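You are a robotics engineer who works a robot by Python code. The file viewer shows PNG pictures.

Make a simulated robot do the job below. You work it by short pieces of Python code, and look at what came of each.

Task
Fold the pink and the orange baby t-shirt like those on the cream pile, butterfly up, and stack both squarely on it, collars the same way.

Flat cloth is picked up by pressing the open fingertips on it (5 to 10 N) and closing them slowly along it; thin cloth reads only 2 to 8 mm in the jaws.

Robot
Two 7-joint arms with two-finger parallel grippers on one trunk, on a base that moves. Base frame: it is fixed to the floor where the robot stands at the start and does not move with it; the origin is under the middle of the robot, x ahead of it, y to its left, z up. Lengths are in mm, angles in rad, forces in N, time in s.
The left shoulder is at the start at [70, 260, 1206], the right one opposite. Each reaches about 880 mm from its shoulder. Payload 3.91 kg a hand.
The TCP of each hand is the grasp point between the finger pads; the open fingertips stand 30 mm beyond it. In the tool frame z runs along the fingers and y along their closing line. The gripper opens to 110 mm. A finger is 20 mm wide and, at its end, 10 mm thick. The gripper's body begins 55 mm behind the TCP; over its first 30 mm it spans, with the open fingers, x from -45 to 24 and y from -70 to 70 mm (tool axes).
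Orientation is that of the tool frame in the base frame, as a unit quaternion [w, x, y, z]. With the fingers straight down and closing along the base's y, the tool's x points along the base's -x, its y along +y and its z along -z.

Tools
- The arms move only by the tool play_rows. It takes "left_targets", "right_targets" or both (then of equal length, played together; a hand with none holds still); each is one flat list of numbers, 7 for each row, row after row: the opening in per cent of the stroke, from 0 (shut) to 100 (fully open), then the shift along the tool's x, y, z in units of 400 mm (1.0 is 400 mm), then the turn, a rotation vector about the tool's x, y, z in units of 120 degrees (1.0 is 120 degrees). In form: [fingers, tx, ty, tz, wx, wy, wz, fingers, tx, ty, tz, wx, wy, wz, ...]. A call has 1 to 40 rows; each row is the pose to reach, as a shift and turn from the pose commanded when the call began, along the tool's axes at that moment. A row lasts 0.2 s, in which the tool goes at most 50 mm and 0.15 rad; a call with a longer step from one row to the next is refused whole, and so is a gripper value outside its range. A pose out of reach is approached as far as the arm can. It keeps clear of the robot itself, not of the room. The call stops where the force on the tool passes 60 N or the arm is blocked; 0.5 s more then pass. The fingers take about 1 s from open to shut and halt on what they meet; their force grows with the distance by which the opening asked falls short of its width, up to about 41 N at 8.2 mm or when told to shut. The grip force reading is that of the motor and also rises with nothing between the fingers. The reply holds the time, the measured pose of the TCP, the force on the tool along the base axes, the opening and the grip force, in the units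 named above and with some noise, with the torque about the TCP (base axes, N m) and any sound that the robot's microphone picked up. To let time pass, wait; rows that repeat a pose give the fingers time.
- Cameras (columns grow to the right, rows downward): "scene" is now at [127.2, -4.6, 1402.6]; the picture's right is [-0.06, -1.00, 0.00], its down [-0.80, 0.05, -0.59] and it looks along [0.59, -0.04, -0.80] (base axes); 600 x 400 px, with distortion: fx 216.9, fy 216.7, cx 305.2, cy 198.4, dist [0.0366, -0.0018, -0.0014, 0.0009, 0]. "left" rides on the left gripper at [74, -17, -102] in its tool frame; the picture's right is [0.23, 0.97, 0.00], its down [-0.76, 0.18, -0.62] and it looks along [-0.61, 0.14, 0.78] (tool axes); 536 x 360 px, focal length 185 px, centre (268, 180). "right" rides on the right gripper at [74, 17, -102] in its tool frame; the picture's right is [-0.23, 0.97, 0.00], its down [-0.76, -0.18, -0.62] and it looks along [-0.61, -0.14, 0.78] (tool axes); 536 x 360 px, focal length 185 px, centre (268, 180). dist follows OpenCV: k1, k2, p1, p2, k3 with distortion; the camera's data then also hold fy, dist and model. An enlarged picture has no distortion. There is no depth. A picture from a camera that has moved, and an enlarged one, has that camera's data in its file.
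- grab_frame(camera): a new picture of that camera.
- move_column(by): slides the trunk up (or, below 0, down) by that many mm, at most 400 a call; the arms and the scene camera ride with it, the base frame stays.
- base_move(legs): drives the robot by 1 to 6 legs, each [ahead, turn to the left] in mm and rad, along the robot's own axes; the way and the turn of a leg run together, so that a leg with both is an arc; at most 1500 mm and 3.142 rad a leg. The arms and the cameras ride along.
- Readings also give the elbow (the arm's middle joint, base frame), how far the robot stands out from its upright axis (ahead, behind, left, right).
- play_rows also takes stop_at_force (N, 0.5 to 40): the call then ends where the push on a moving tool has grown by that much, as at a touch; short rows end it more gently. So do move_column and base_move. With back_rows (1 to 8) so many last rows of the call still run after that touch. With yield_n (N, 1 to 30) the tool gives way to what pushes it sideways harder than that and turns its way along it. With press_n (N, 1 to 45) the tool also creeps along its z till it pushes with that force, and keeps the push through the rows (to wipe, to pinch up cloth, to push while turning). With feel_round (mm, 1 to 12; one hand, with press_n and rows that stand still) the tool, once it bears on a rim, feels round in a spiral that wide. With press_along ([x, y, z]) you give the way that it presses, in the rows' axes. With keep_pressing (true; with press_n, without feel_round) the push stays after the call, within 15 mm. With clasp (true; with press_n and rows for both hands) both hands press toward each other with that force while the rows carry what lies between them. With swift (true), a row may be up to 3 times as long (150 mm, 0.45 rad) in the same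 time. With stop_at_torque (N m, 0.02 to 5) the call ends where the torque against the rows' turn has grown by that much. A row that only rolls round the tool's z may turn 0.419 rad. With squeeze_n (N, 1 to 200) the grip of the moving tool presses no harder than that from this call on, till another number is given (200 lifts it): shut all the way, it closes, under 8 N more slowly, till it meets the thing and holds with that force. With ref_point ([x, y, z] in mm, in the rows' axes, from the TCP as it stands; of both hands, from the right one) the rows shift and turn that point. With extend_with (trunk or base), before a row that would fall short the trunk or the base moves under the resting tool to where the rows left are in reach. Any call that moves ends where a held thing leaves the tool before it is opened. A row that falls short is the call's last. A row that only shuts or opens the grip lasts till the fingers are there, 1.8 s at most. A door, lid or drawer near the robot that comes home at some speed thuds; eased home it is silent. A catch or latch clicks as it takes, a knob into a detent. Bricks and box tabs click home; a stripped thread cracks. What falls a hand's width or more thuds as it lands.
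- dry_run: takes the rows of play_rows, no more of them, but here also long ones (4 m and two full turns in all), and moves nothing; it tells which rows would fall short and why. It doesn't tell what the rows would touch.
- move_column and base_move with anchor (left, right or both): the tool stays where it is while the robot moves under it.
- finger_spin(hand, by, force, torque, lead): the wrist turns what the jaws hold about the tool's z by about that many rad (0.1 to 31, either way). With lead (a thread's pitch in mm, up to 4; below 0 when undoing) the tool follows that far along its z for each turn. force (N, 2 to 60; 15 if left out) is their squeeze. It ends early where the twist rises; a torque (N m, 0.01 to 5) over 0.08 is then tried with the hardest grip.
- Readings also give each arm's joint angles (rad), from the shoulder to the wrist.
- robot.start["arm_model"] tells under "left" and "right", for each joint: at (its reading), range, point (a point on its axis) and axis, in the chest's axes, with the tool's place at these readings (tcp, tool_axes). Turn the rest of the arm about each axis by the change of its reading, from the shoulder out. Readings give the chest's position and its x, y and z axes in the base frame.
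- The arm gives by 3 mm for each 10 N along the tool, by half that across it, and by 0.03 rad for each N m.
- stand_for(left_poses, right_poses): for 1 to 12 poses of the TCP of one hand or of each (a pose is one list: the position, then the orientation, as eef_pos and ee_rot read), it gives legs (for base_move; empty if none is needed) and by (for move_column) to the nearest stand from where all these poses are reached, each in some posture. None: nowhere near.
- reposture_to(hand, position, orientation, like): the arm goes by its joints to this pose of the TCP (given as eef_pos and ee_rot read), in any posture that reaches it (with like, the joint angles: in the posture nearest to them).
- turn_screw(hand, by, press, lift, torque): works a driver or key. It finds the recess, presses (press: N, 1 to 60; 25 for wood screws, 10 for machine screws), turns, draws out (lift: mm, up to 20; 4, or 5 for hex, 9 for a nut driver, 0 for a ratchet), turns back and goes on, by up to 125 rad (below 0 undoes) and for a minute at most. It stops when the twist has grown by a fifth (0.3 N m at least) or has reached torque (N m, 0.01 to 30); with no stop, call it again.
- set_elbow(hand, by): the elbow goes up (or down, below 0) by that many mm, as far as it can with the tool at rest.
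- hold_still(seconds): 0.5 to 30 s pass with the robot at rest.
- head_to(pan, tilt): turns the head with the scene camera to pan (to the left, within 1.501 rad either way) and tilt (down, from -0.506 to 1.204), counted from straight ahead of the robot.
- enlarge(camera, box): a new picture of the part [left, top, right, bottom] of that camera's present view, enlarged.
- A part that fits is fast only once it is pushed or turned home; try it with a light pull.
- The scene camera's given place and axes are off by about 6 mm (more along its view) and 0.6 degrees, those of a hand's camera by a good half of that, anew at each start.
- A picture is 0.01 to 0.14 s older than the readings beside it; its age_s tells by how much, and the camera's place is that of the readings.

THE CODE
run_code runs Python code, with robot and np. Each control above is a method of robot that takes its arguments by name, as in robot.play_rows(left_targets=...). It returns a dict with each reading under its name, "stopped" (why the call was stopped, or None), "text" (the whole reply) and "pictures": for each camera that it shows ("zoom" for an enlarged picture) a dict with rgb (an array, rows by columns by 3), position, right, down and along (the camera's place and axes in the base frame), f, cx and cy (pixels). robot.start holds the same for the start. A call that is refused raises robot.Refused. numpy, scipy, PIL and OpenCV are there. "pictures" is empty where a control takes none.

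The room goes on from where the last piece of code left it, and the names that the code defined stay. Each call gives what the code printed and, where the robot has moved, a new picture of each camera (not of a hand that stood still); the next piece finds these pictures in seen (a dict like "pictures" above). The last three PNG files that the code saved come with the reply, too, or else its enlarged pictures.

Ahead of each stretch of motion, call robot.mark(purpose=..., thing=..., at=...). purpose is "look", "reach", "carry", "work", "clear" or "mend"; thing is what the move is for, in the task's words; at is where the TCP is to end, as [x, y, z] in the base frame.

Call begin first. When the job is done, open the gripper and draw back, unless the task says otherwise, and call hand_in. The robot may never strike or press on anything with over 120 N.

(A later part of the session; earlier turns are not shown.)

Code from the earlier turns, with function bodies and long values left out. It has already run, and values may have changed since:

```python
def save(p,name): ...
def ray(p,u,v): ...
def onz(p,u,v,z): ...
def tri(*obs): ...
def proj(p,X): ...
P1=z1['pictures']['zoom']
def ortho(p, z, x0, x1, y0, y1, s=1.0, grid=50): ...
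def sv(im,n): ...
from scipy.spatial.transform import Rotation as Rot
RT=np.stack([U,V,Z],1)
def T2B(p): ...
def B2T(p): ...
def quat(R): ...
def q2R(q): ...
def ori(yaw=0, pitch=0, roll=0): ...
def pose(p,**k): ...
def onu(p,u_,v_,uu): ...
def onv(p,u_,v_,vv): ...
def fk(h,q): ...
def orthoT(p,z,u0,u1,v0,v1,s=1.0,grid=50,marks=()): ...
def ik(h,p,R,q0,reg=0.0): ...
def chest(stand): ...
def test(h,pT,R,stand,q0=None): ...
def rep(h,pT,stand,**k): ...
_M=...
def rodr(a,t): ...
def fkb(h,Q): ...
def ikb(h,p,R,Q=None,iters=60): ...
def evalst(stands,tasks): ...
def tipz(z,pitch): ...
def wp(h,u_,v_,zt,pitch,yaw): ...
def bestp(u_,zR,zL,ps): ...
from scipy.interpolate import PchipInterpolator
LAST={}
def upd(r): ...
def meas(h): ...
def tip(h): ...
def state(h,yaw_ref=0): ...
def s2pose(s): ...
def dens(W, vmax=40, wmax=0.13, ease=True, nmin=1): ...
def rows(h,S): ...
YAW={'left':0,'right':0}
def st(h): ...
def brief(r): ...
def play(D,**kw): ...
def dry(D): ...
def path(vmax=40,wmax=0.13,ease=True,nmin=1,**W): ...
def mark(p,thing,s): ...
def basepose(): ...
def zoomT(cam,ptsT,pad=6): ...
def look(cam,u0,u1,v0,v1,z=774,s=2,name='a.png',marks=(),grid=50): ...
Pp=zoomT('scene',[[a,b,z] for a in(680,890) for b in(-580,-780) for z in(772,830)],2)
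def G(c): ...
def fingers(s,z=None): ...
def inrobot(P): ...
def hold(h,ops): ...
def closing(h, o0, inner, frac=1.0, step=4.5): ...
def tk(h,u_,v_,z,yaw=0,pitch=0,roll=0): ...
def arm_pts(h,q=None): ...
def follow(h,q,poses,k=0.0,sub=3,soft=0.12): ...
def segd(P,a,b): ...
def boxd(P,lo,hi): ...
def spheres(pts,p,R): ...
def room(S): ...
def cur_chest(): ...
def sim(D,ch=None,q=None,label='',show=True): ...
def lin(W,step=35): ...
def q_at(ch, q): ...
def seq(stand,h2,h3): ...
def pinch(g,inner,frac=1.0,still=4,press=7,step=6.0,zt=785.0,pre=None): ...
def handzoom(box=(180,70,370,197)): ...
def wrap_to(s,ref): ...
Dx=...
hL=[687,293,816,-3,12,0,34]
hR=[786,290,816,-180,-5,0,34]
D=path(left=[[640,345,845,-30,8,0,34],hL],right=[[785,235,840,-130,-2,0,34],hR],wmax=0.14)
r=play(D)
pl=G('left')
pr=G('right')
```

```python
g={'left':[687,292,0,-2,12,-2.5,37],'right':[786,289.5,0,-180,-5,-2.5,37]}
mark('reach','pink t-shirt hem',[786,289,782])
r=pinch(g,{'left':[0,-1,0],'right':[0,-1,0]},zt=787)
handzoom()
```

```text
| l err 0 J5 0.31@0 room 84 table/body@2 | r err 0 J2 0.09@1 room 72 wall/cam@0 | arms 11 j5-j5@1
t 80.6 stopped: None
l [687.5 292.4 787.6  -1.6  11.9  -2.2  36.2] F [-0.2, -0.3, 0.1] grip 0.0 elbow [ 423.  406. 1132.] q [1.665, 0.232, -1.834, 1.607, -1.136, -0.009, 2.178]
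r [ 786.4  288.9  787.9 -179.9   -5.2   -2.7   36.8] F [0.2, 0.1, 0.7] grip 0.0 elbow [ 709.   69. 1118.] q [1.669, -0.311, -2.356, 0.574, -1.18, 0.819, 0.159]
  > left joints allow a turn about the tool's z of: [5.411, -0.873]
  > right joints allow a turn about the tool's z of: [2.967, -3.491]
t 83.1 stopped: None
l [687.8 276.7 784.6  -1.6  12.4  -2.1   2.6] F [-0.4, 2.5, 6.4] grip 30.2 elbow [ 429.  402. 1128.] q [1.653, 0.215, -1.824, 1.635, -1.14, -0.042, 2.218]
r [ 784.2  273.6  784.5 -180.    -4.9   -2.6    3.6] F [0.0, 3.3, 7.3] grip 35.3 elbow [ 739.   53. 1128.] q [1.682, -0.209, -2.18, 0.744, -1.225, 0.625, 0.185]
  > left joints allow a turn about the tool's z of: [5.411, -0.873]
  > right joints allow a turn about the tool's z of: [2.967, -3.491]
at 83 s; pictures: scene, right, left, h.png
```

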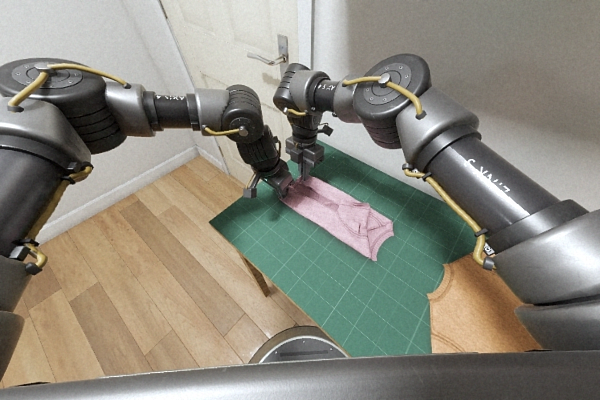

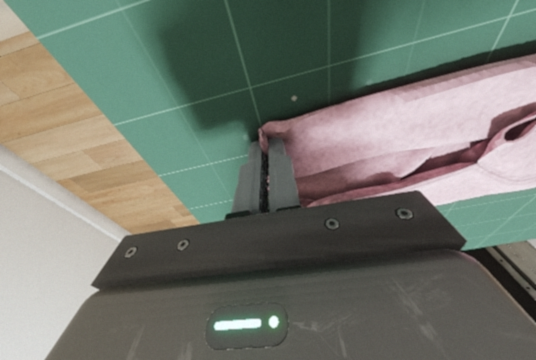

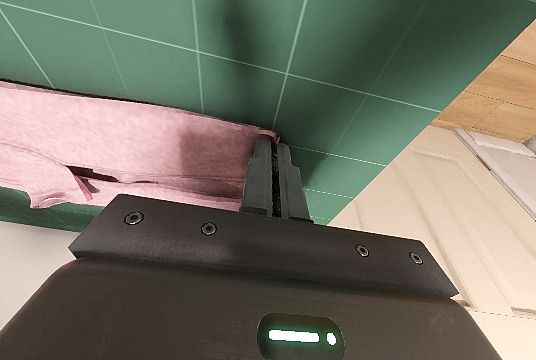

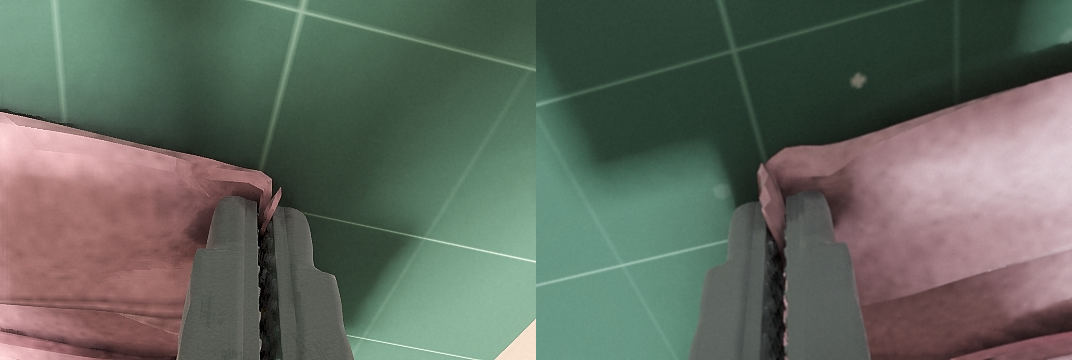

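```python
D=path(vmax=30,left=[[688,258,835,-4,12,0,0],[690,205,876,-9,12,0,0],[692,135,890,-14,12,0,0]],right=[[785,256,835,-180,-5,0,0],[787,203,876,-180,-5,0,0],[789,133,890,-180,-5,0,0]])
for h in D: D[h][:,6]=0
sim(D);d=dry(D)
if 'every row' in d['text']:
    mark('work','pink t-shirt',D['right'][-1]);r=play(D)
    save(zoomT('scene',[[a,b,z] for a in(640,840) for b in(-70,250) for z in(772,900)],2),'b.png')
    bp=basepose()
    for h3 in (43,34,30,26):
        ch=chest((bp[0]+3,bp[1]+2,h3,1106));q={h:LAST[h+'_joint angles'] for h in('left','right')}
        L=[st('left'),[695,45,858,-18,12,0,0],[696,-5,806,-18,12,0,0]];R=[st('right'),[792,43,858,-180,-5,0,0],[793,-7,806,-180,-5,0,0]]
        for h,X in(('left',L),('right',R)):
            q[h]=follow(h,q[h],[(ch[1].T@(p-ch[0]),ch[1].T@R_) for p,R_ in map(s2pose,[X[0]]*4)],0.1)[-1][0]
        sim(lin({'left':L,'right':R}),ch,q,'half2 %d'%h3)
```

```text
| l err 0 J5 0.25@4 room 96 table/body@0 | r err 0 J5 0.21@3 room 51 wall/elbow@7 | arms 21 j5-j5@0
8 rows: every row is in reach
t 85.2 stopped: None
l [692.7 133.8 886.8 -14.   11.5  -0.4   2.4] F [0.2, -0.1, 0.0] grip 29.2 elbow [ 486.  315. 1221.] q [1.897, -0.058, -1.723, 1.796, -1.236, 0.099, 2.457]
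r [ 789.8  131.4  888.  -179.9   -5.4   -0.3    3.6] F [-0.3, -0.1, 0.3] grip 35.7 elbow [ 856. -102. 1236.] q [1.965, 0.312, -1.965, 1.686, -1.215, 0.424, 0.548]
  > left joints allow a turn about the tool's z of: [5.585, -0.524]
  > right joints allow a turn about the tool's z of: [2.443, -3.665]
half2 43 | l err 16 J2 0.01@5 room 106 table/body@5 | r err 0 J5 0.31@0 room -7 bracket/elbow@5 | arms 28 body-body@5
half2 34 | l err 0 J2 0.11@5 room 102 table/body@5 | r err 0 J5 0.32@0 room 12 bracket/elbow@5 | arms 30 body-body@5
half2 30 | l err 0 J7 0.14@5 room 102 table/body@5 | r err 0 J5 0.32@0 room 22 bracket/elbow@4 | arms 30 body-body@5
half2 26 | l err 0 J7 0.07@5 room 102 table/body@5 | r err 0 J5 0.32@0 room 34 bracket/elbow@4 | arms 30 j5-j5@0
at 85 s; pictures: scene, right, left, b.png
```

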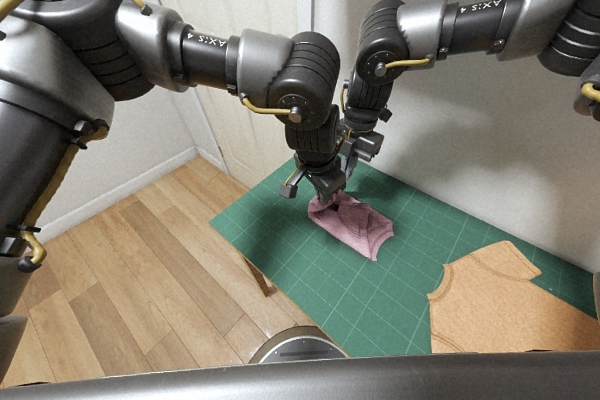

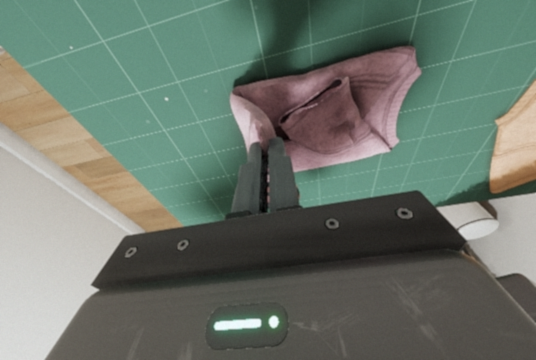

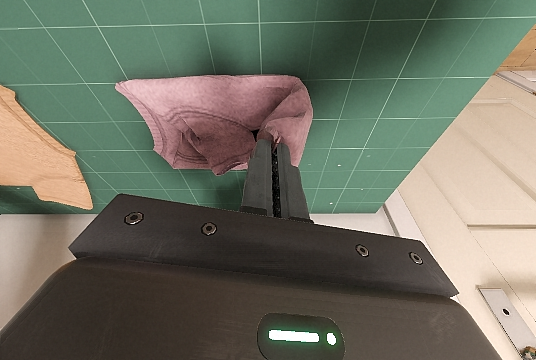

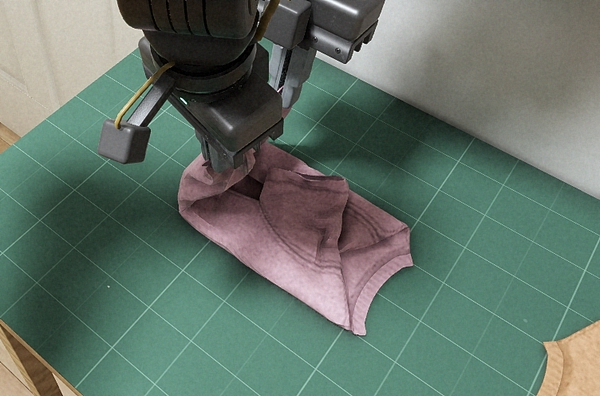

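```python
mark('work','pink t-shirt',[793,-7,806])
r=upd(robot.base_move(legs=[[0,-0.25]],anchor='both'));brief(r);print(basepose())
D=path(vmax=28,left=[[695,55,862,-18,12,-3,0],[696,12,828,-18,12,-3,0],[696,-4,806,-18,12,-3,0]],right=[[792,53,862,-180,-5,-3,0],[793,10,828,-180,-5,-3,0],[793,-6,806,-180,-5,-3,0]])
for h in D: D[h][:,6]=0
sim(D);d=dry(D)
if 'every row' in d['text']:
    r=play(D)
    pl=G('left');pr=G('right')
    sv(np.hstack([orthoT(pl,790,640,850,-70,170,3,grid=20),orthoT(pr,790,640,850,-70,170,3,grid=20)]),'a.png')
    save(zoomT('scene',[[a,b,z] for a in(640,840) for b in(-70,170) for z in(772,830)],2),'b.png')
```

```text
t 88.2 stopped: None
l [692.8 133.6 886.6 -14.3  11.5  -0.2   2.4] F [-0.1, 0.0, -0.2] grip 29.9 elbow [ 543.  346. 1223.] q [1.906, 0.208, -1.733, 2.075, -1.29, 0.045, 2.698]
r [ 790.3  131.3  887.6 -180.2   -5.1   -0.2    3.6] F [0.1, 0.1, 0.6] grip 35.3 elbow [ 787. -108. 1229.] q [1.943, -0.065, -1.977, 1.321, -1.216, 0.55, 0.332]
[ 315.94 -129.41   28.59]
 | l err 0 J7 0.14@7 room 104 table/body@7 | r err 0 J5 0.26@0 room 32 bracket/elbow@6 | arms 29 j5-j5@0
8 rows: every row is in reach
t 90.3 stopped: None
l [696.1  -4.5 806.1 -18.1  11.9  -3.    2.4] F [0.1, 0.2, 0.0] grip 29.2 elbow [ 612.  230. 1173.] q [1.78, -0.152, -1.824, 1.957, -1.187, -0.126, 2.859]
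r [ 792.8   -6.1  806.3 -180.1   -5.1   -3.1    3.6] F [0.1, 0.4, 0.3] grip 35.4 elbow [ 853. -211. 1186.] q [1.826, 0.258, -1.991, 1.803, -1.182, 0.265, 0.456]
  > left joints allow a turn about the tool's z of: [5.585, -0.175]
  > right joints allow a turn about the tool's z of: [2.618, -3.665]
at 91 s; pictures: scene, right, left, a.png, b.png
```

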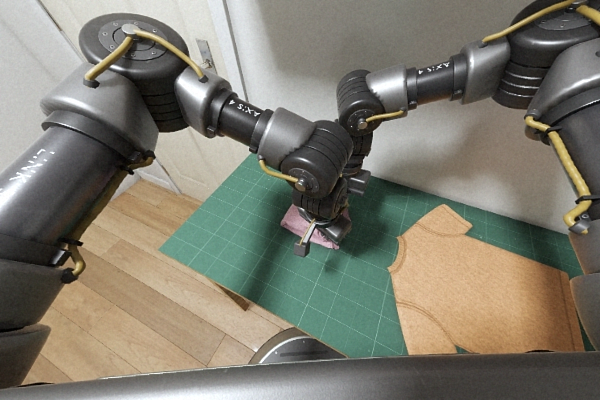

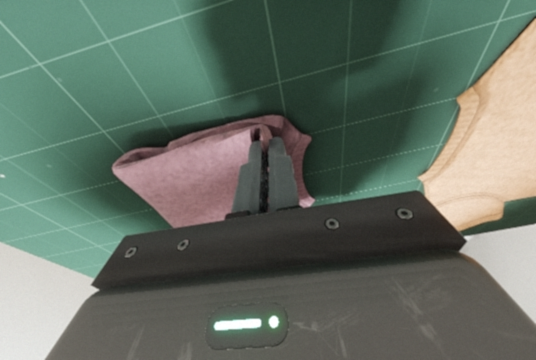

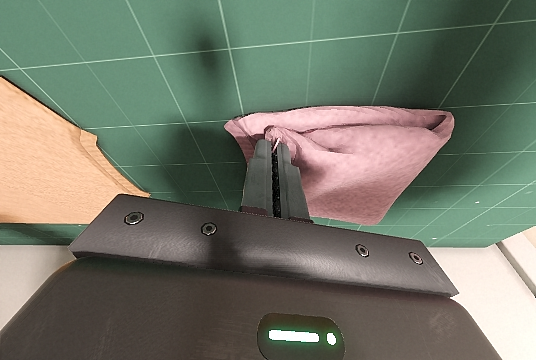

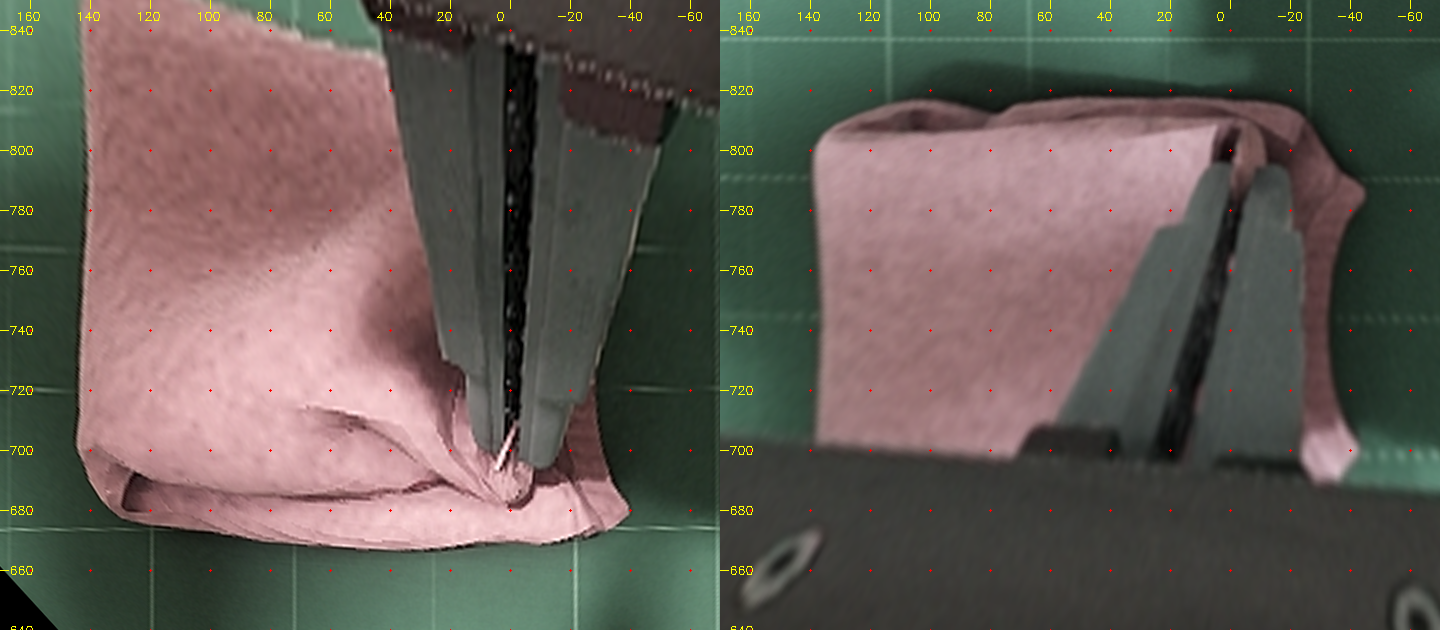

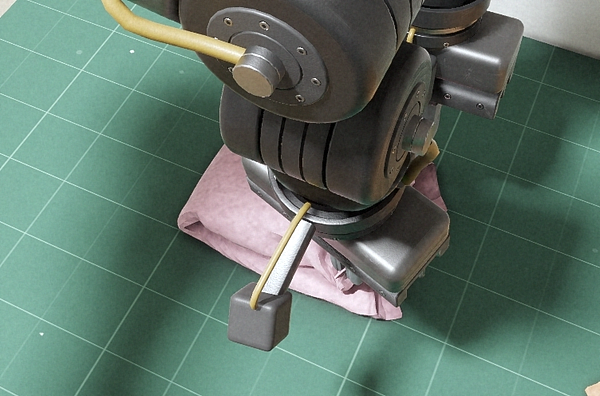

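```python
pre={'left':[[696,-4,801,-18,12,-3,0],[696,-7,801,-18,12,-3,10],[696,-14,803,-18,12,-3,22],[696,-22,812,-17,12,-3,32],[696,-22,832,-16,12,-3,38]],
'right':[[793,-6,801,-180,-5,-3,0],[793,-9,801,-180,-5,-3,10],[793,-16,803,-180,-5,-3,22],[793,-24,812,-180,-5,-3,32],[793,-22,832,-180,-5,-3,38]]}
hL=[692,128,835,-3,16,0,44];hR=[787,128,835,-180,-1,0,44]
D=dens({'left':[pre['left'][-1],[694,30,848,-12,14,0,44],hL],'right':[pre['right'][-1],[790,30,848,-180,-3,0,44],hR]},vmax=40)
D={h:np.vstack([pre[h],D[h]]) for h in D}
sim(D);d=dry(D)
if 'every row' in d['text']:
    mark('clear','pink t-shirt',D['right'][4]);r=play(D)
    pl=G('left');pr=G('right')
    sv(np.hstack([orthoT(pl,790,640,850,-70,170,3,grid=20,marks=fingers(hL)),orthoT(pr,790,640,850,-70,170,3,grid=20,marks=fingers(hR))]),'a.png')
    save(zoomT('scene',[[a,b,z] for a in(640,840) for b in(-70,170) for z in(772,830)],2),'b.png')
```

```text
| l err 0 J7 0.01@7 room 99 table/body@0 | r err 0 J5 0.30@0 room 20 bracket/elbow@5 | arms 22 j5-j5@10
11 rows: every row is in reach
t 94.6 stopped: None
l [691.4 128.5 835.   -3.3  16.2   0.1  43.8] F [-0.8, -0.3, -0.5] grip 0.0 elbow [ 554.  343. 1195.] q [1.834, 0.183, -1.847, 2.14, -1.204, -0.182, 2.951]
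r [ 786.5  127.4  835.2 -179.8   -1.2   -0.    43.2] F [-0.1, 0.4, 0.7] grip 0.0 elbow [ 797. -105. 1197.] q [1.852, -0.059, -1.976, 1.4, -1.19, 0.365, 0.394]
  > left joints allow a turn about the tool's z of: [5.934, 0.0]
  > right joints allow a turn about the tool's z of: [2.618, -3.665]
at 95 s; pictures: scene, right, left, a.png, b.png
```

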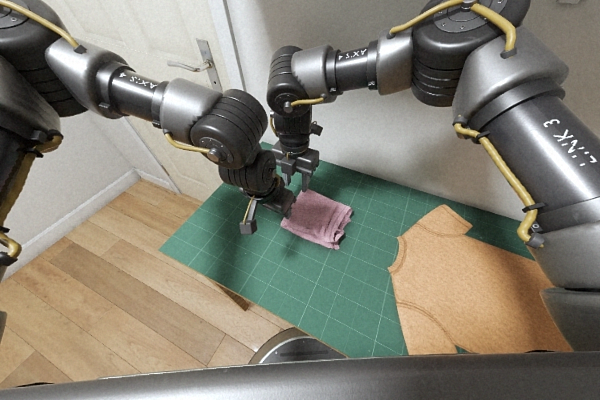

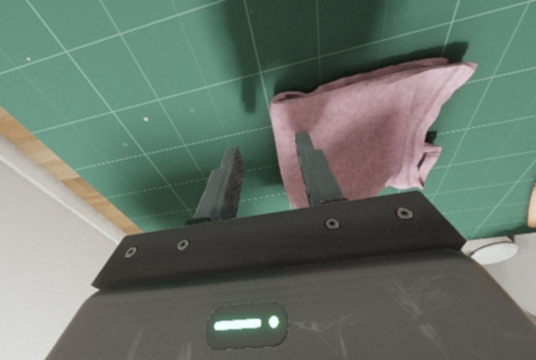

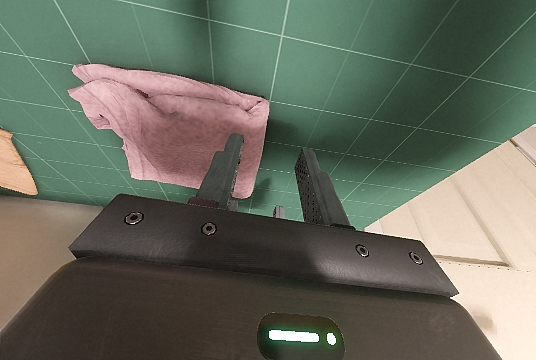

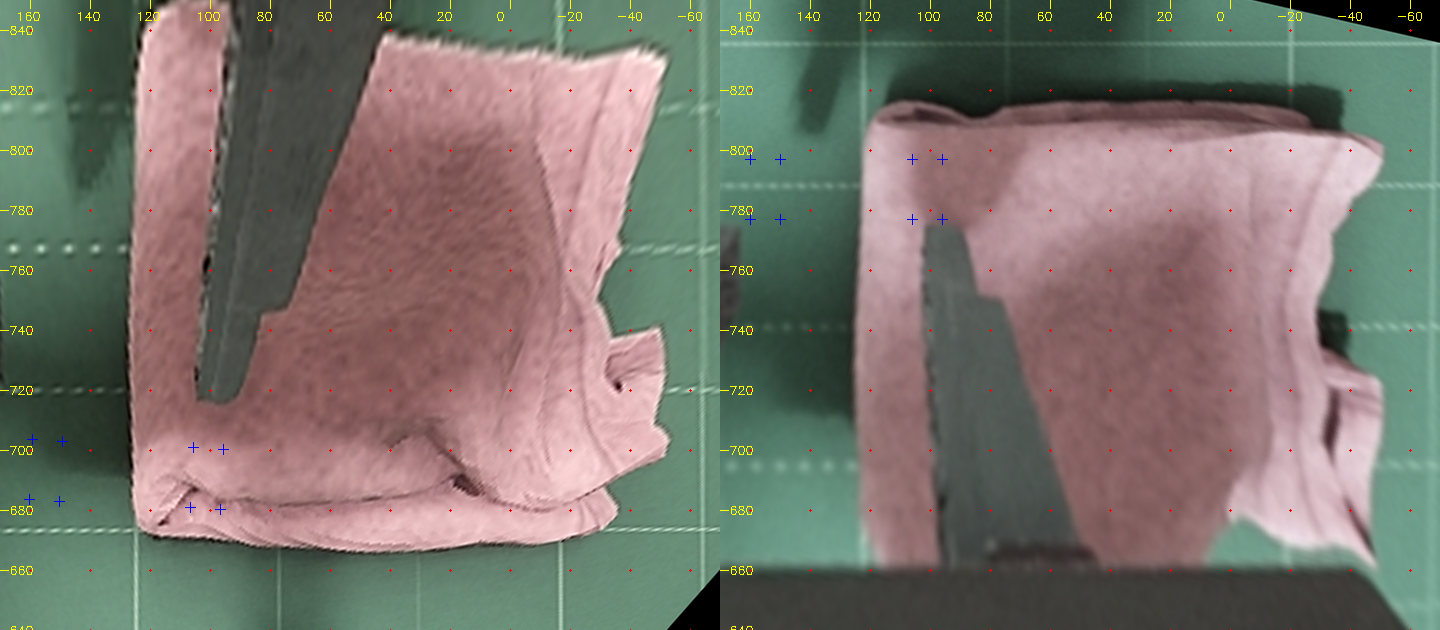

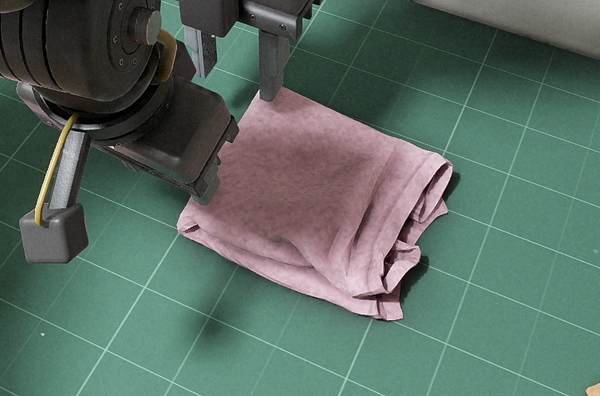

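```python
def Rd(ax,a): return Rot.from_euler(ax,a,degrees=True).as_matrix()
def pk(c,psi,phi,lL,lR,half=47.5,op=0,tw=0,yref=None):
    # jaws' middle c, 'away' direction psi (0 = +u), pitch phi, leans (wrist to the left > 0)
    out={}
    for h,sg,l,y0 in(('left',1,lL,-90+tw),('right',-1,lR,90)):
        M=Rd('z',psi)@Rd('y',-phi)@Rd('x',-l)@Rd('z',y0);a=Rot.from_matrix(M).as_euler('XYZ',degrees=True)
        ref=psi+(-90 if h=='left' else -270);yaw=a[2]+360*np.round((ref-a[2])/360)
        out[h]=np.r_[np.array(c,float)+Rd('z',psi)@[0,sg*half,0],yaw,-a[1],a[0],op]
    return out
def pkpath(K,n=4,**kw):
    K=np.array(K,float);t=np.arange(len(K));F=PchipInterpolator(t,K);S=[pk(k[:3],*k[3:7],**kw) for k in F(np.linspace(0,t[-1],(len(K)-1)*n+1))]
    return {h:[s[h] for s in S] for h in('left','right')}
print(pk([743,111,785],90,-5,16,-1))
lay=lambda p0,p1,lL,lR:[[885,-678,990,0,p0,lL,lR],[800,-678,915,0,(p0+p1)/2,lL,lR],[730,-678,845,0,p1,lL,lR]]
stands=[(u_,v_,hd,z_) for u_,v_ in ((316,-129),(250,-165),(280,-190),(230,-176),(260,-200),(290,-215),(250,-230)) for hd in (-50,-45,-40,-35,-30,-25) for z_ in (1106,)]
for p0,p1 in((20,20),(35,35),(45,35),(45,50),(30,50)):
  for lL,lR in((22,6),(28,12)):
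    T=[]
    for k in lay(p0,p1,lL,lR):
        s=pk(k[:3],*k[3:]);T+=[tk(h,*s[h][:6]) for h in s]
    M,Q,E=evalst(stands,T);o=np.argsort(-M.min(1))[:4]
    print(p0,p1,lL,lR,' '.join('%s %.2f el%.0f'%(stands[i][:3],M[i].min(),E[i,1::2,3,1].min()) for i in o))
```

```text
{'left': array([695.5, 111. , 785. ,  -0. ,  16. ,  -5. ,   0. ]), 'right': array([ 790.5,  111. ,  785. , -180. ,   -1. ,   -5. ,    0. ])}
20 20 22 6 (290, -215, -30) 0.14 el-783 (280, -190, -30) 0.04 el-760 (250, -230, -25) 0.01 el-789 (290, -215, -25) -0.01 el-798
20 20 28 12 (290, -215, -30) 0.22 el-769 (250, -230, -25) 0.15 el-774 (290, -215, -25) 0.13 el-783 (280, -190, -30) 0.12 el-749
35 35 22 6 (260, -200, -40) 0.20 el-766 (250, -230, -35) 0.19 el-801 (290, -215, -45) 0.17 el-774 (290, -215, -40) 0.16 el-791
35 35 28 12 (250, -230, -35) 0.27 el-789 (280, -190, -40) 0.23 el-759 (290, -215, -40) 0.23 el-781 (260, -200, -35) 0.22 el-774
45 35 22 6 (250, -230, -40) 0.26 el-784 (260, -200, -45) 0.23 el-746 (290, -215, -45) 0.22 el-774 (280, -190, -45) 0.22 el-748
45 35 28 12 (250, -230, -40) 0.34 el-773 (280, -190, -45) 0.29 el-741 (290, -215, -45) 0.28 el-764 (260, -200, -40) 0.28 el-757
45 50 22 6 (250, -230, -45) 0.13 el-797 (230, -176, -40) 0.11 el-761 (230, -176, -30) 0.10 el-791 (280, -190, -50) 0.10 el-756
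45 50 28 12 (230, -176, -40) 0.20 el-755 (230, -176, -35) 0.19 el-772 (230, -176, -30) 0.17 el-786 (250, -230, -45) 0.16 el-790
30 50 22 6 (250, -230, -35) 0.04 el-830 (290, -215, -45) 0.02 el-801 (260, -200, -35) -0.01 el-809 (250, -230, -30) -0.01 el-843
30 50 28 12 (250, -230, -35) 0.12 el-822 (250, -230, -25) 0.10 el-846 (250, -230, -30) 0.09 el-835 (260, -200, -35) 0.09 el-803
at 95 s; pictures: none, as the robot has not moved
```

```python
def drive_sim(b0,legs,q,cz=1106,label='drive'):
    u_,v_,hd=b0;worst=(1e9,'',None)
    for a,t in legs:
        n=int(max(abs(a)/20,abs(np.degrees(t))/4))+1
        for i in range(n):
            hd+=np.degrees(t)/n/2;u_+=a/n*np.cos(np.radians(hd));v_+=a/n*np.sin(np.radians(hd));hd+=np.degrees(t)/n/2
            c,Rc=chest((u_+3*np.cos(np.radians(hd)),v_+3*np.sin(np.radians(hd)),hd,cz))
            for h in q:
                pp,RR,pts,_=fkb(h,np.array([q[h]]));rm=room(spheres((pts[0]@Rc.T+c)@RT,RT.T@(Rc@pp[0]+c),RT.T@Rc@RR[0]))
                if rm[0]<worst[0]: worst=(round(rm[0]),h+' '+rm[1],round(hd))
    print(label,'->',np.round([u_,v_,hd]),worst);return (c,Rc)
def tolist(W): return {h:np.array(W[h]) for h in W}
for cc,psi,phi in(([730,110,965],65,20),([760,110,965],65,35),([790,110,965],60,45),([770,150,965],65,45)):
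    print(cc,psi,phi)
    q={h:LAST[h+'_joint angles'] for h in('left','right')}
    W=pkpath([[743,111,835,90,0,16,-1],[743,96,786,90,-5,16,-1],[743,90,860,85,8,18,1],[*cc,psi,phi,24,8]],tw=-8)
    q=sim(tolist(W),None,q,'lift')
    ch=drive_sim(basepose(),[[-110,0],[62,-1.2]],q);s=q_at(ch,q);c0=(s['left'][:3]+s['right'][:3])/2
    W=pkpath([[*c0,psi-68.8,phi,24,8],[780,-600,995,0,42,26,10],[885,-678,990,0,45,26,10]],tw=-8)
    q=sim(tolist(W),ch,q,'over')
    W=pkpath(lay(45,40,26,10),tw=0);q=sim(tolist(W),ch,q,'lay ')
```

```text
[730, 110, 965] 65 20
lift | l err 0 J7 0.05@8 room 81 table/body@4 | r err 0 J5 0.27@12 room -1 bracket/elbow@12 | arms 17 j5-j5@4
drive -> [ 277. -188.  -40.] (-13, 'left shelf/elbow', -40)
over | l err 0 J4 0.16@0 room -19 shelf/elbow@1 | r err 0 J5 0.29@0 room 24 tall/cam@8 | arms 32 body-body@5
lay  | l err 0 J2 0.14@8 room 52 shelf/elbow@0 | r err 0 J2 0.48@0 room 24 tall/cam@0 | arms 37 body-body@0
[760, 110, 965] 65 35
lift | l err 0 J7 0.05@8 room 81 table/body@4 | r err 0 J5 0.29@0 room -15 bracket/elbow@12 | arms 17 j5-j5@4
drive -> [ 277. -188.  -40.] (-9, 'right bracket/elbow', 29)
over | l err 0 J5 0.21@0 room -16 shelf/elbow@2 | r err 0 J5 0.35@0 room 24 tall/cam@8 | arms 32 body-body@4
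lay  | l err 0 J2 0.13@8 room 48 shelf/elbow@0 | r err 0 J2 0.48@0 room 24 tall/cam@0 | arms 37 body-body@1
[790, 110, 965] 60 45
lift | l err 0 J7 0.05@8 room 81 table/body@4 | r err 0 J5 0.29@0 room -10 bracket/elbow@12 | arms 17 j5-j5@4
drive -> [ 277. -188.  -40.] (-3, 'right bracket/elbow', 29)
over | l err 0 J5 0.18@0 room -12 shelf/elbow@3 | r err 0 J4 0.32@0 room 24 tall/cam@8 | arms 32 body-body@4
lay  | l err 0 J2 0.13@8 room 46 shelf/elbow@0 | r err 0 J2 0.48@0 room 24 tall/cam@0 | arms 37 body-body@1
[770, 150, 965] 65 45
lift | l err 0 J7 0.05@8 room 81 table/body@4 | r err 0 J5 0.29@0 room 1 bracket/elbow@12 | arms 17 j5-j5@4
drive -> [ 277. -188.  -40.] (5, 'right bracket/elbow', 29)
over | l err 0 J5 0.17@0 room -15 shelf/elbow@3 | r err 0 J5 0.40@0 room 24 tall/cam@8 | arms 32 body-body@4
lay  | l err 0 J2 0.13@8 room 45 shelf/elbow@0 | r err 0 J2 0.48@0 room 24 tall/cam@0 | arms 37 body-body@1
at 95 s; pictures: none, as the robot has not moved
```

```python
def elbow_sim(h,q,by):
    q=np.array(q,float);p,R,pts,_=[a[0] for a in fkb(h,q[None])];z0=pts[3,2];rg=_M[h][5]
    for it in range(80):
        pp,RR,pts,ax=[a[0] for a in fkb(h,q[None])]
        if (pts[3,2]-z0)*np.sign(by)>=abs(by): break
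        J=np.vstack([np.cross(ax,pp-pts).T/300,ax.T]);n=np.linalg.svd(J)[2][-1]
        dz=np.r_[np.cross(ax[:3],pts[3]-pts[:3])[:,2],0,0,0,0]@n
        q2=follow(h,q+n*0.03*np.sign(dz*by),[(p,R)],0)[0][0]
        if np.minimum(q2-rg[:,0],rg[:,1]-q2).min()<0.12: break
        q=q2
    return q
def elb(ch,q): return {h:B2T(ch[1]@fk(h,np.array(q[h]))[2][3]+ch[0]).round() for h in q}
def anchor_sim(b0,legs,q,S,cz=1106):
    u_,v_,hd=b0;q=dict(q);err=0
    for a,t in legs:
        n=int(max(abs(a)/20,abs(np.degrees(t))/4))+1
        for i in range(n):
            hd+=np.degrees(t)/n/2;u_+=a/n*np.cos(np.radians(hd));v_+=a/n*np.sin(np.radians(hd));hd+=np.degrees(t)/n/2
            ch=chest((u_+3*np.cos(np.radians(hd)),v_+3*np.sin(np.radians(hd)),hd,cz))
            for h in q:
                p,R=s2pose(S[h]);o=follow(h,q[h],[(ch[1].T@(p-ch[0]),ch[1].T@R)],0.1)[0];q[h]=o[0];err=max(err,o[1])
    print('anchor err',round(err));return q,ch,(u_,v_,hd)
for cc,psi,phi,de in(([740,110,948],65,40,0),([740,110,948],65,40,-70),([700,90,948],65,40,-70),([770,130,948],65,45,-100)):
    print(cc,psi,phi,de)
    q={h:LAST[h+'_joint angles'] for h in('left','right')}
    W=pkpath([[743,111,835,90,0,16,-1],[743,96,786,90,-5,16,-1],[743,90,860,85,12,18,1],[*cc,psi,phi,24,8]],tw=-8)
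    q=sim(tolist(W),None,q,'lift');print(elb(cur_chest(),q))
    if de: q={h:elbow_sim(h,q[h],de) for h in q};print(elb(cur_chest(),q))
    ch=drive_sim(basepose(),[[-110,0],[62,-1.2]],q);s=q_at(ch,q);c0=(s['left'][:3]+s['right'][:3])/2;print(c0)
    W=pkpath([[*c0,psi-68.8,phi,24,8],[730,-580,985,0,45,26,10],[885,-678,990,0,48,26,10]],tw=-8)
    q=sim(tolist(W),ch,q,'over');print(elb(ch,q))
    W=pkpath(lay(48,40,26,10),tw=0);q=sim(tolist(W),ch,q,'lay ');print(elb(ch,q))
```

```text
[740, 110, 948] 65 40 0
lift | l err 0 J7 0.01@8 room 81 table/body@4 | r err 0 J4 0.28@12 room -5 bracket/elbow@12 | arms 17 j5-j5@4
{'left': array([ 547.,  160., 1342.]), 'right': array([ 817., -210., 1279.])}
drive -> [ 277. -188.  -40.] (-1, 'right bracket/elbow', 29)
[ 656.82 -499.56  949.62]
over | l err 0 J7 0.07@0 room 7 shelf/elbow@5 | r err 0 J4 0.27@0 room 24 tall/cam@8 | arms 32 body-body@4
{'left': array([ 716., -296., 1280.]), 'right': array([ 434., -684., 1202.])}
lay  | l err 0 J2 0.13@8 room 44 shelf/elbow@0 | r err 0 J2 0.52@0 room 24 tall/cam@0 | arms 37 body-body@1
{'left': array([ 685., -358., 1189.]), 'right': array([ 342., -766., 1155.])}
[740, 110, 948] 65 40 -70
lift | l err 0 J7 0.01@8 room 81 table/body@4 | r err 0 J4 0.28@12 room -5 bracket/elbow@12 | arms 17 j5-j5@4
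{'left': array([ 547.,  160., 1342.]), 'right': array([ 817., -210., 1279.])}
{'left': array([ 547.,  160., 1342.]), 'right': array([ 837., -210., 1238.])}
drive -> [ 277. -188.  -40.] (20, 'right bracket/elbow', 29)
[ 656.82 -499.56  949.62]
over | l err 0 J7 0.07@0 room 7 shelf/elbow@5 | r err 0 J5 0.17@0 room 24 tall/cam@8 | arms 32 body-body@4
{'left': array([ 716., -296., 1280.]), 'right': array([ 434., -689., 1187.])}
lay  | l err 0 J2 0.13@8 room 44 shelf/elbow@0 | r err 0 J2 0.54@0 room 24 tall/cam@0 | arms 37 body-body@1
{'left': array([ 685., -358., 1189.]), 'right': array([ 336., -772., 1131.])}
[700, 90, 948] 65 40 -70
lift | l err 6 J7 0.01@8 room 81 table/body@4 | r err 0 J4 0.13@12 room -3 bracket/elbow@11 | arms 17 j5-j5@4
{'left': array([ 535.,  107., 1356.]), 'right': array([ 793., -187., 1303.])}
{'left': array([ 535.,  107., 1356.]), 'right': array([ 810., -186., 1274.])}
drive -> [ 277. -188.  -40.] (14, 'right bracket/elbow', 29)
[ 623.39 -472.38  950.43]
over | l err 2 J4 0.01@0 room 7 shelf/elbow@5 | r err 0 J4 0.12@0 room 24 tall/cam@8 | arms 26 body-body@0
{'left': array([ 715., -297., 1281.]), 'right': array([ 434., -688., 1192.])}
lay  | l err 0 J2 0.13@8 room 42 shelf/elbow@0 | r err 0 J2 0.53@0 room 24 tall/cam@0 | arms 37 body-body@1
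{'left': array([ 684., -358., 1190.]), 'right': array([ 337., -771., 1139.])}
[770, 130, 948] 65 45 -100
lift | l err 0 J7 0.01@8 room 81 table/body@4 | r err 0 J5 0.28@1 room 2 bracket/elbow@12 | arms 17 j5-j5@4
{'left': array([ 555.,  160., 1331.]), 'right': array([ 832., -221., 1257.])}
{'left': array([ 555.,  160., 1331.]), 'right': array([ 854., -223., 1197.])}
drive -> [ 277. -188.  -40.] (27, 'left shelf/elbow', -29)
[ 686.34 -520.25  949.62]
over | l err 0 J2 0.14@0 room 6 shelf/elbow@6 | r err 0 J5 0.17@0 room 24 tall/cam@8 | arms 32 body-body@4
{'left': array([ 716., -296., 1280.]), 'right': array([ 435., -691., 1179.])}
lay  | l err 0 J2 0.13@8 room 43 shelf/elbow@0 | r err 0 J2 0.54@0 room 24 tall/cam@8 | arms 37 body-body@1
{'left': array([ 684., -358., 1189.]), 'right': array([ 333., -774., 1119.])}
at 95 s; pictures: none, as the robot has not moved
```

```python
for back,arc,cc,psi,phi,de in((-110,[62,-1.2],[750,110,945],68,45,0),(-110,[62,-1.2],[750,140,945],68,50,-60),(-130,[70,-1.2],[740,130,945],68,50,-60),(-110,[40,-1.2],[750,140,945],68,50,-60)):
    print(back,arc,cc,psi,phi,de)
    q={h:LAST[h+'_joint angles'] for h in('left','right')}
    W=pkpath([[743,111,835,90,0,16,-1],[743,96,786,90,-5,16,-1]],tw=-8);q=sim(tolist(W),None,q,'down')
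    q,ch,b1=anchor_sim(basepose(),[[back,0]],q,{h:W[h][-1] for h in W})
    W=pkpath([[743,96,786,90,-5,16,-1],[743,92,860,85,15,18,1],[*cc,psi,phi,24,8]],tw=-8)
    q=sim(tolist(W),ch,q,'lift');print(elb(ch,q))
    if de: q={h:elbow_sim(h,q[h],de) for h in q};print(elb(ch,q))
    ch=drive_sim(b1,[arc],q);s=q_at(ch,q);c0=(s['left'][:3]+s['right'][:3])/2;print(c0)
    W=pkpath([[*c0,psi-68.8,phi,24,8],[790,-605,972,0,55,26,10],[885,-678,975,0,55,26,10]],tw=-8)
    q=sim(tolist(W),ch,q,'over');print(elb(ch,q))
    W=pkpath(lay(55,40,26,10),tw=0);q=sim(tolist(W),ch,q,'lay ');print(elb(ch,q))
print([ (B2T(X).round(),np.round(e,1)) for X,e in [tri((P1,*a),(Pp,*b)) for a,b in [((352,190),(339,187)),((260,205),(229,172)),((376,235),(354,238)),((166,119),(140,60))]]])
```

```text
-110 [62, -1.2] [750, 110, 945] 68 45 0
down | l err 0 J7 0.10@0 room 81 table/body@4 | r err 0 J5 0.29@0 room 77 wall/cam@0 | arms 17 j5-j5@4
anchor err 0
lift | l err 0 J5 0.18@7 room 81 table/body@0 | r err 0 J2 0.08@0 room 77 wall/cam@0 | arms 1 j5-j5@0
{'left': array([ 475.,  151., 1305.]), 'right': array([ 767., -299., 1203.])}
drive -> [ 277. -188.  -40.] (21, 'left shelf/elbow', -29)
[ 741.99 -576.77  945.  ]
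over | l err 0 J2 0.17@3 room 23 shelf/elbow@0 | r err 0 J5 0.52@0 room 24 tall/cam@8 | arms 32 body-body@4
{'left': array([ 711., -311., 1262.]), 'right': array([ 415., -713., 1166.])}
lay  | l err 0 J2 0.14@8 room 52 shelf/elbow@0 | r err 0 J2 0.62@0 room 24 tall/cam@8 | arms 37 body-body@2
{'left': array([ 688., -357., 1185.]), 'right': array([ 337., -771., 1137.])}
-110 [62, -1.2] [750, 140, 945] 68 50 -60
down | l err 0 J7 0.10@0 room 81 table/body@4 | r err 0 J5 0.29@0 room 77 wall/cam@0 | arms 17 j5-j5@4
anchor err 0
lift | l err 0 J5 0.16@8 room 81 table/body@0 | r err 0 J2 0.08@0 room 77 wall/cam@0 | arms 1 j5-j5@0
{'left': array([ 476.,  153., 1301.]), 'right': array([ 767., -284., 1189.])}
{'left': array([ 478.,  160., 1295.]), 'right': array([ 776., -287., 1126.])}
drive -> [ 277. -188.  -40.] (27, 'left shelf/elbow', -33)
[ 769.95 -565.9   945.  ]
over | l err 0 J5 0.16@0 room 26 shelf/elbow@1 | r err 0 J5 0.38@0 room 24 tall/cam@8 | arms 32 body-body@4
{'left': array([ 711., -311., 1262.]), 'right': array([ 415., -719., 1125.])}
lay  | l err 0 J2 0.14@8 room 53 shelf/elbow@0 | r err 0 J5 0.53@8 room 24 tall/cam@8 | arms 37 body-body@2
{'left': array([ 688., -357., 1185.]), 'right': array([ 328., -776., 1083.])}
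-130 [70, -1.2] [740, 130, 945] 68 50 -60
down | l err 0 J7 0.10@0 room 81 table/body@4 | r err 0 J5 0.29@0 room 77 wall/cam@0 | arms 17 j5-j5@4
anchor err 38
lift | l err 0 J5 0.17@8 room 81 table/body@0 | r err 40 J3 0.01@0 room 77 wall/cam@1 | arms -16 j5-j5@0
{'left': array([ 460.,  145., 1298.]), 'right': array([ 751., -298., 1184.])}
{'left': array([ 462.,  153., 1292.]), 'right': array([ 760., -300., 1122.])}
drive -> [ 267. -198.  -40.] (31, 'right tall/elbow', -33)
[ 762.22 -583.43  945.  ]
over | l err 0 J5 0.16@0 room 27 shelf/elbow@5 | r err 0 J5 0.39@0 room 24 tall/cam@8 | arms 32 body-body@4
{'left': array([ 711., -312., 1265.]), 'right': array([ 415., -720., 1125.])}
lay  | l err 0 J2 0.17@8 room 50 shelf/elbow@0 | r err 0 J5 0.52@8 room 24 tall/cam@8 | arms 37 body-body@2
{'left': array([ 688., -360., 1189.]), 'right': array([ 330., -780., 1082.])}
-110 [40, -1.2] [750, 140, 945] 68 50 -60
down | l err 0 J7 0.10@0 room 81 table/body@4 | r err 0 J5 0.29@0 room 77 wall/cam@0 | arms 17 j5-j5@4
anchor err 0
lift | l err 0 J5 0.16@8 room 81 table/body@0 | r err 0 J2 0.08@0 room 77 wall/cam@0 | arms 1 j5-j5@0
{'left': array([ 476.,  153., 1301.]), 'right': array([ 767., -284., 1189.])}
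{'left': array([ 478.,  160., 1295.]), 'right': array([ 776., -287., 1126.])}
drive -> [ 257. -186.  -40.] (33, 'left shelf/elbow', -25)
[ 749.35 -563.81  945.  ]
over | l err 0 J5 0.16@0 room 35 shelf/elbow@4 | r err 0 J5 0.38@0 room 24 tall/cam@8 | arms 32 body-body@4
{'left': array([ 701., -304., 1255.]), 'right': array([ 412., -700., 1127.])}
lay  | l err 0 J2 0.18@8 room 61 shelf/elbow@0 | r err 0 J5 0.55@8 room 24 tall/cam@8 | arms 37 body-body@2
{'left': array([ 681., -347., 1181.]), 'right': array([ 324., -766., 1084.])}
[(array([ 748., -668.,  842.]), array([1.3, 1.3])), (array([ 757., -618.,  834.]), array([1.9, 1.9])), (array([ 719., -670.,  832.]), array([1.3, 1.3])), (array([ 868., -622.,  816.]), array([1.7, 1.7]))]
at 95 s; pictures: none, as the robot has not moved
```

```python
lay=lambda p0,p1,lL,lR,zt=830:[[885,-678,zt+150,0,p0,lL,lR],[800,-678,zt+90,0,(p0+p1)/2,lL,lR],[730,-678,zt+15,0,p1,lL,lR]]
for back,turn,cc,psi,phi in((-100,-66,[740,110,1000],68,50),(-100,-62,[740,130,1000],66,55),(-100,-68,[720,130,1000],68,50),(-85,-66,[740,130,1000],68,55)):
    print(back,turn,cc,psi,phi)
    q={h:LAST[h+'_joint angles'] for h in('left','right')}
    W=pkpath([[743,111,835,90,0,16,-1],[743,96,786,90,-5,16,-1]],tw=-8);q=sim(tolist(W),None,q,show=False)
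    q,ch,b1=anchor_sim(basepose(),[[back,0]],q,{h:W[h][-1] for h in W})
    W=pkpath([[743,96,786,90,-5,16,-1],[743,92,880,82,20,19,1],[*cc,psi,phi,25,9]],tw=-8)
    q=sim(tolist(W),ch,q,'lift');print(elb(ch,q))
    ch=drive_sim(b1,[[0,np.radians(turn)]],q);s=q_at(ch,q);c0=(s['left'][:3]+s['right'][:3])/2;print(c0)
    W=pkpath([[*c0,psi+turn,phi,25,9],[800,-620,995,0,55,26,10],[885,-678,990,0,55,26,10]],tw=-8)
    q=sim(tolist(W),ch,q,'over');print(elb(ch,q))
    W=pkpath(lay(55,45,26,10),tw=0);q=sim(tolist(W),ch,q,'lay ');print(elb(ch,q))
```

```text
-100 -66 [740, 110, 1000] 68 50
anchor err 0
lift | l err 0 J5 0.16@7 room 81 table/body@0 | r err 0 J2 0.12@0 room 74 bracket/elbow@8 | arms 5 j5-j5@0
{'left': array([ 456.,  129., 1350.]), 'right': array([ 765., -303., 1241.])}
drive -> [ 228. -177.  -37.] (50, 'left shelf/elbow', -26)
[ 698.85 -528.11 1000.  ]
over | l err 0 J5 0.18@0 room 48 shelf/elbow@3 | r err 0 J5 0.48@0 room 24 tall/cam@8 | arms 32 body-body@4
{'left': array([ 669., -288., 1244.]), 'right': array([ 412., -672., 1169.])}
lay  | l err 0 J2 0.14@8 room 78 table/body@8 | r err 0 J2 0.54@0 room 24 tall/cam@8 | arms 37 body-body@2
{'left': array([ 650., -330., 1159.]), 'right': array([ 314., -759., 1126.])}
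-100 -62 [740, 130, 1000] 66 55
anchor err 0
lift | l err 0 J5 0.14@8 room 81 table/body@0 | r err 0 J2 0.12@0 room 73 bracket/elbow@8 | arms 5 j5-j5@0
{'left': array([ 458.,  128., 1347.]), 'right': array([ 765., -288., 1232.])}
drive -> [ 228. -177.  -33.] (51, 'left shelf/elbow', -26)
[ 739.83 -485.03 1000.01]
over | l err 0 J2 0.16@7 room 52 shelf/elbow@2 | r err 0 J5 0.50@0 room 24 tall/cam@8 | arms 32 body-body@4
{'left': array([ 655., -282., 1229.]), 'right': array([ 413., -695., 1174.])}
lay  | l err 0 J2 0.08@8 room 78 table/body@8 | r err 0 J3 0.64@8 room 24 tall/cam@8 | arms 37 body-body@1
{'left': array([ 642., -314., 1144.]), 'right': array([ 320., -771., 1128.])}
-100 -68 [720, 130, 1000] 68 50
anchor err 0
lift | l err 0 J5 0.15@8 room 81 table/body@0 | r err 0 J2 0.12@0 room 62 bracket/elbow@8 | arms 5 j5-j5@0
{'left': array([ 447.,  144., 1356.]), 'right': array([ 756., -276., 1247.])}
drive -> [ 228. -177.  -39.] (41, 'left shelf/elbow', -28)
[ 697.38 -518.29 1000.01]
over | l err 0 J5 0.18@0 room 41 shelf/elbow@3 | r err 0 J5 0.44@0 room 24 tall/cam@8 | arms 32 body-body@4
{'left': array([ 677., -291., 1250.]), 'right': array([ 412., -659., 1166.])}
lay  | l err 0 J2 0.17@8 room 78 table/body@8 | r err 0 J2 0.47@0 room 24 tall/cam@8 | arms 37 body-body@2
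{'left': array([ 654., -337., 1165.]), 'right': array([ 312., -751., 1125.])}
-85 -66 [740, 130, 1000] 68 55
anchor err 0
lift | l err 0 J5 0.12@8 room 81 table/body@0 | r err 0 J2 0.17@0 room 60 bracket/elbow@8 | arms 8 j5-j5@0
{'left': array([ 470.,  113., 1351.]), 'right': array([ 776., -286., 1240.])}
drive -> [ 241. -170.  -37.] (54, 'left shelf/elbow', -22)
[ 718.38 -503.68 1000.01]
over | l err 0 J2 0.13@0 room 46 shelf/elbow@3 | r err 0 J4 0.48@0 room 24 tall/cam@8 | arms 32 body-body@4
{'left': array([ 673., -288., 1244.]), 'right': array([ 412., -678., 1174.])}
lay  | l err 0 J2 0.10@8 room 78 table/body@8 | r err 0 J2 0.59@0 room 24 tall/cam@8 | arms 37 body-body@2
{'left': array([ 652., -330., 1156.]), 'right': array([ 316., -757., 1132.])}
at 95 s; pictures: none, as the robot has not moved
```

```python
mark('reach','folded pink t-shirt',[791,111,786])
r=upd(robot.base_move(legs=[[-95,0]],anchor='both'));brief(r);print(basepose())
pl=G('left');pr=G('right')
g={'left':[695,111,0,-6,17,-5,39],'right':[791,110,0,-180,-1,-5,39]}
sv(np.hstack([orthoT(pl,790,640,850,-70,170,3,grid=20,marks=fingers(g['left'])),orthoT(pr,790,640,850,-70,170,3,grid=20,marks=fingers(g['right']))]),'a.png')
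W=pkpath([[743,111,786,90,-5,17,-1],[743,96,786,90,-5,17,-1],[743,92,880,82,20,19,1],[740,110,1000,68,50,25,9]],tw=-6,half=48)
D=path(**W);sim(D);d=dry(D)
```

```text
t 97.5 stopped: None
l [690.7 127.7 834.7  -3.3  16.2   0.1  43.8] F [-0.7, -0.2, -0.1] grip 0.2 elbow [ 468.  304. 1183.] q [1.808, 0.201, -1.876, 1.777, -1.138, -0.073, 2.59]
r [ 785.7  127.7  835.1 -179.8   -1.1    0.1   43.2] F [0.4, 0.2, 0.2] grip 0.1 elbow [ 665.  -90. 1166.] q [1.799, -0.276, -2.262, 0.759, -1.166, 0.705, 0.028]
[ 232.92 -170.53   28.53]
 | l err 0 J5 0.16@8 room 83 table/body@1 | r err 0 J2 0.03@1 room 77 wall/cam@1 | arms 2 j5-j5@1
12 rows: every row is in reach
at 98 s; pictures: scene, a.png
```

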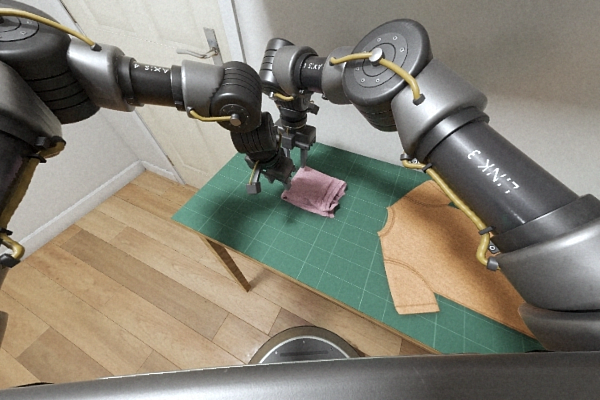

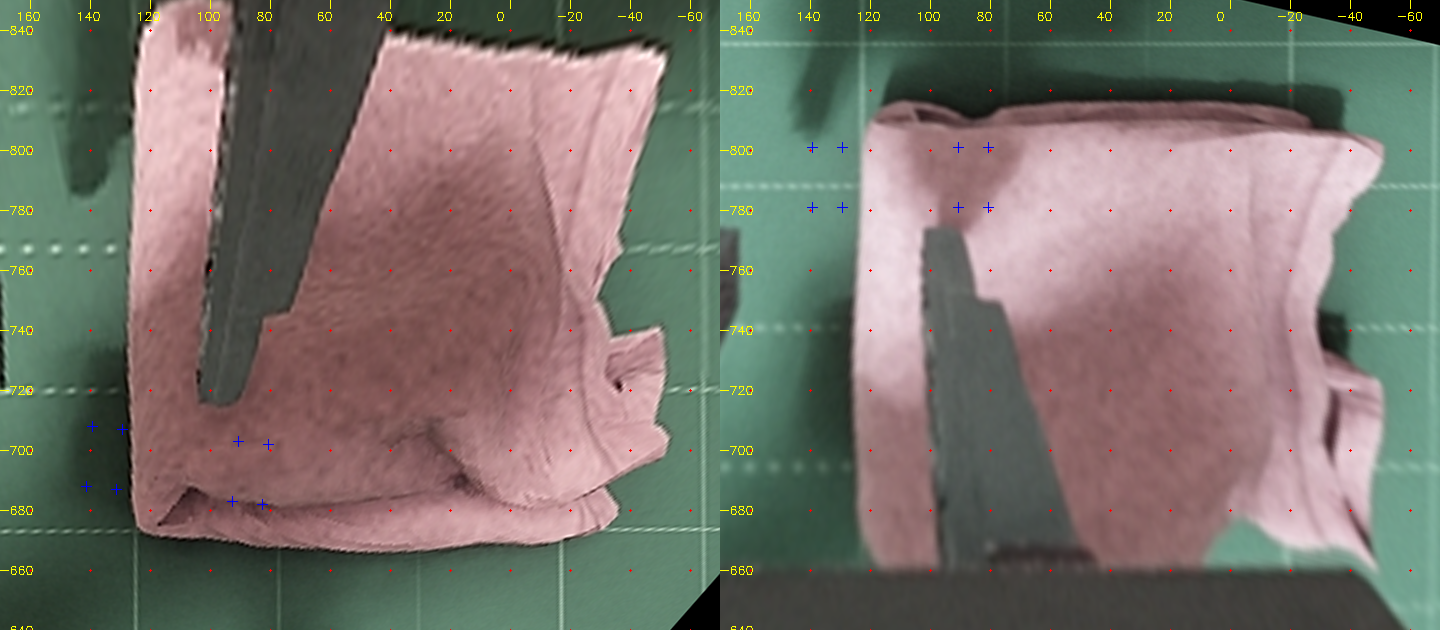

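```python
mark('reach','folded pink t-shirt',[791,110,786])
g={'left':[695,111.5,0,-4,17,-5,40],'right':[790,110,0,-180,0,-5,40]}
r=pinch(g,{'left':[0,-1,0],'right':[0,-1,0]},zt=791,still=4,pre={'left':[[694,114,820,-4,17,-3,41]],'right':[[789,113,820,-180,0,-3,41]]})
handzoom()
```

```text
| l err 0 J5 0.35@0 room 85 table/body@3 | r err 0 J2 0.06@3 room 80 wall/cam@2 | arms 1 j5-j5@3
t 98.8 stopped: None
l [695.  111.8 791.3  -3.8  17.1  -5.   40.8] F [-0.3, -0.3, 0.8] grip 0.2 elbow [ 470.  313. 1141.] q [1.696, 0.22, -1.878, 1.749, -1.044, -0.14, 2.531]
r [ 789.9  109.9  791.8 -179.8    0.2   -5.    40.2] F [0.1, 0.4, 2.3] grip 0.5 elbow [ 656.  -77. 1133.] q [1.717, -0.332, -2.384, 0.686, -1.166, 0.735, 0.009]
  > left joints allow a turn about the tool's z of: [5.76, -0.524]
  > right joints allow a turn about the tool's z of: [3.316, -3.142]
t 106.1 stopped: None
l [695.9  94.7 789.3  -3.9  17.3  -4.9   8. ] F [-0.8, 3.6, 6.8] grip 17.5 elbow [ 479.  301. 1138.] q [1.686, 0.18, -1.868, 1.744, -1.059, -0.157, 2.562]
r [ 789.6   93.6  792.1 -180.2    0.2   -4.7    6.8] F [0.3, 3.3, 6.8] grip 18.9 elbow [ 677.  -98. 1146.] q [1.742, -0.243, -2.276, 0.834, -1.182, 0.614, 0.044]
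  > left joints allow a turn about the tool's z of: [5.76, -0.524]
  > right joints allow a turn about the tool's z of: [3.142, -3.316]
at 106 s; pictures: scene, right, left, h.png
```

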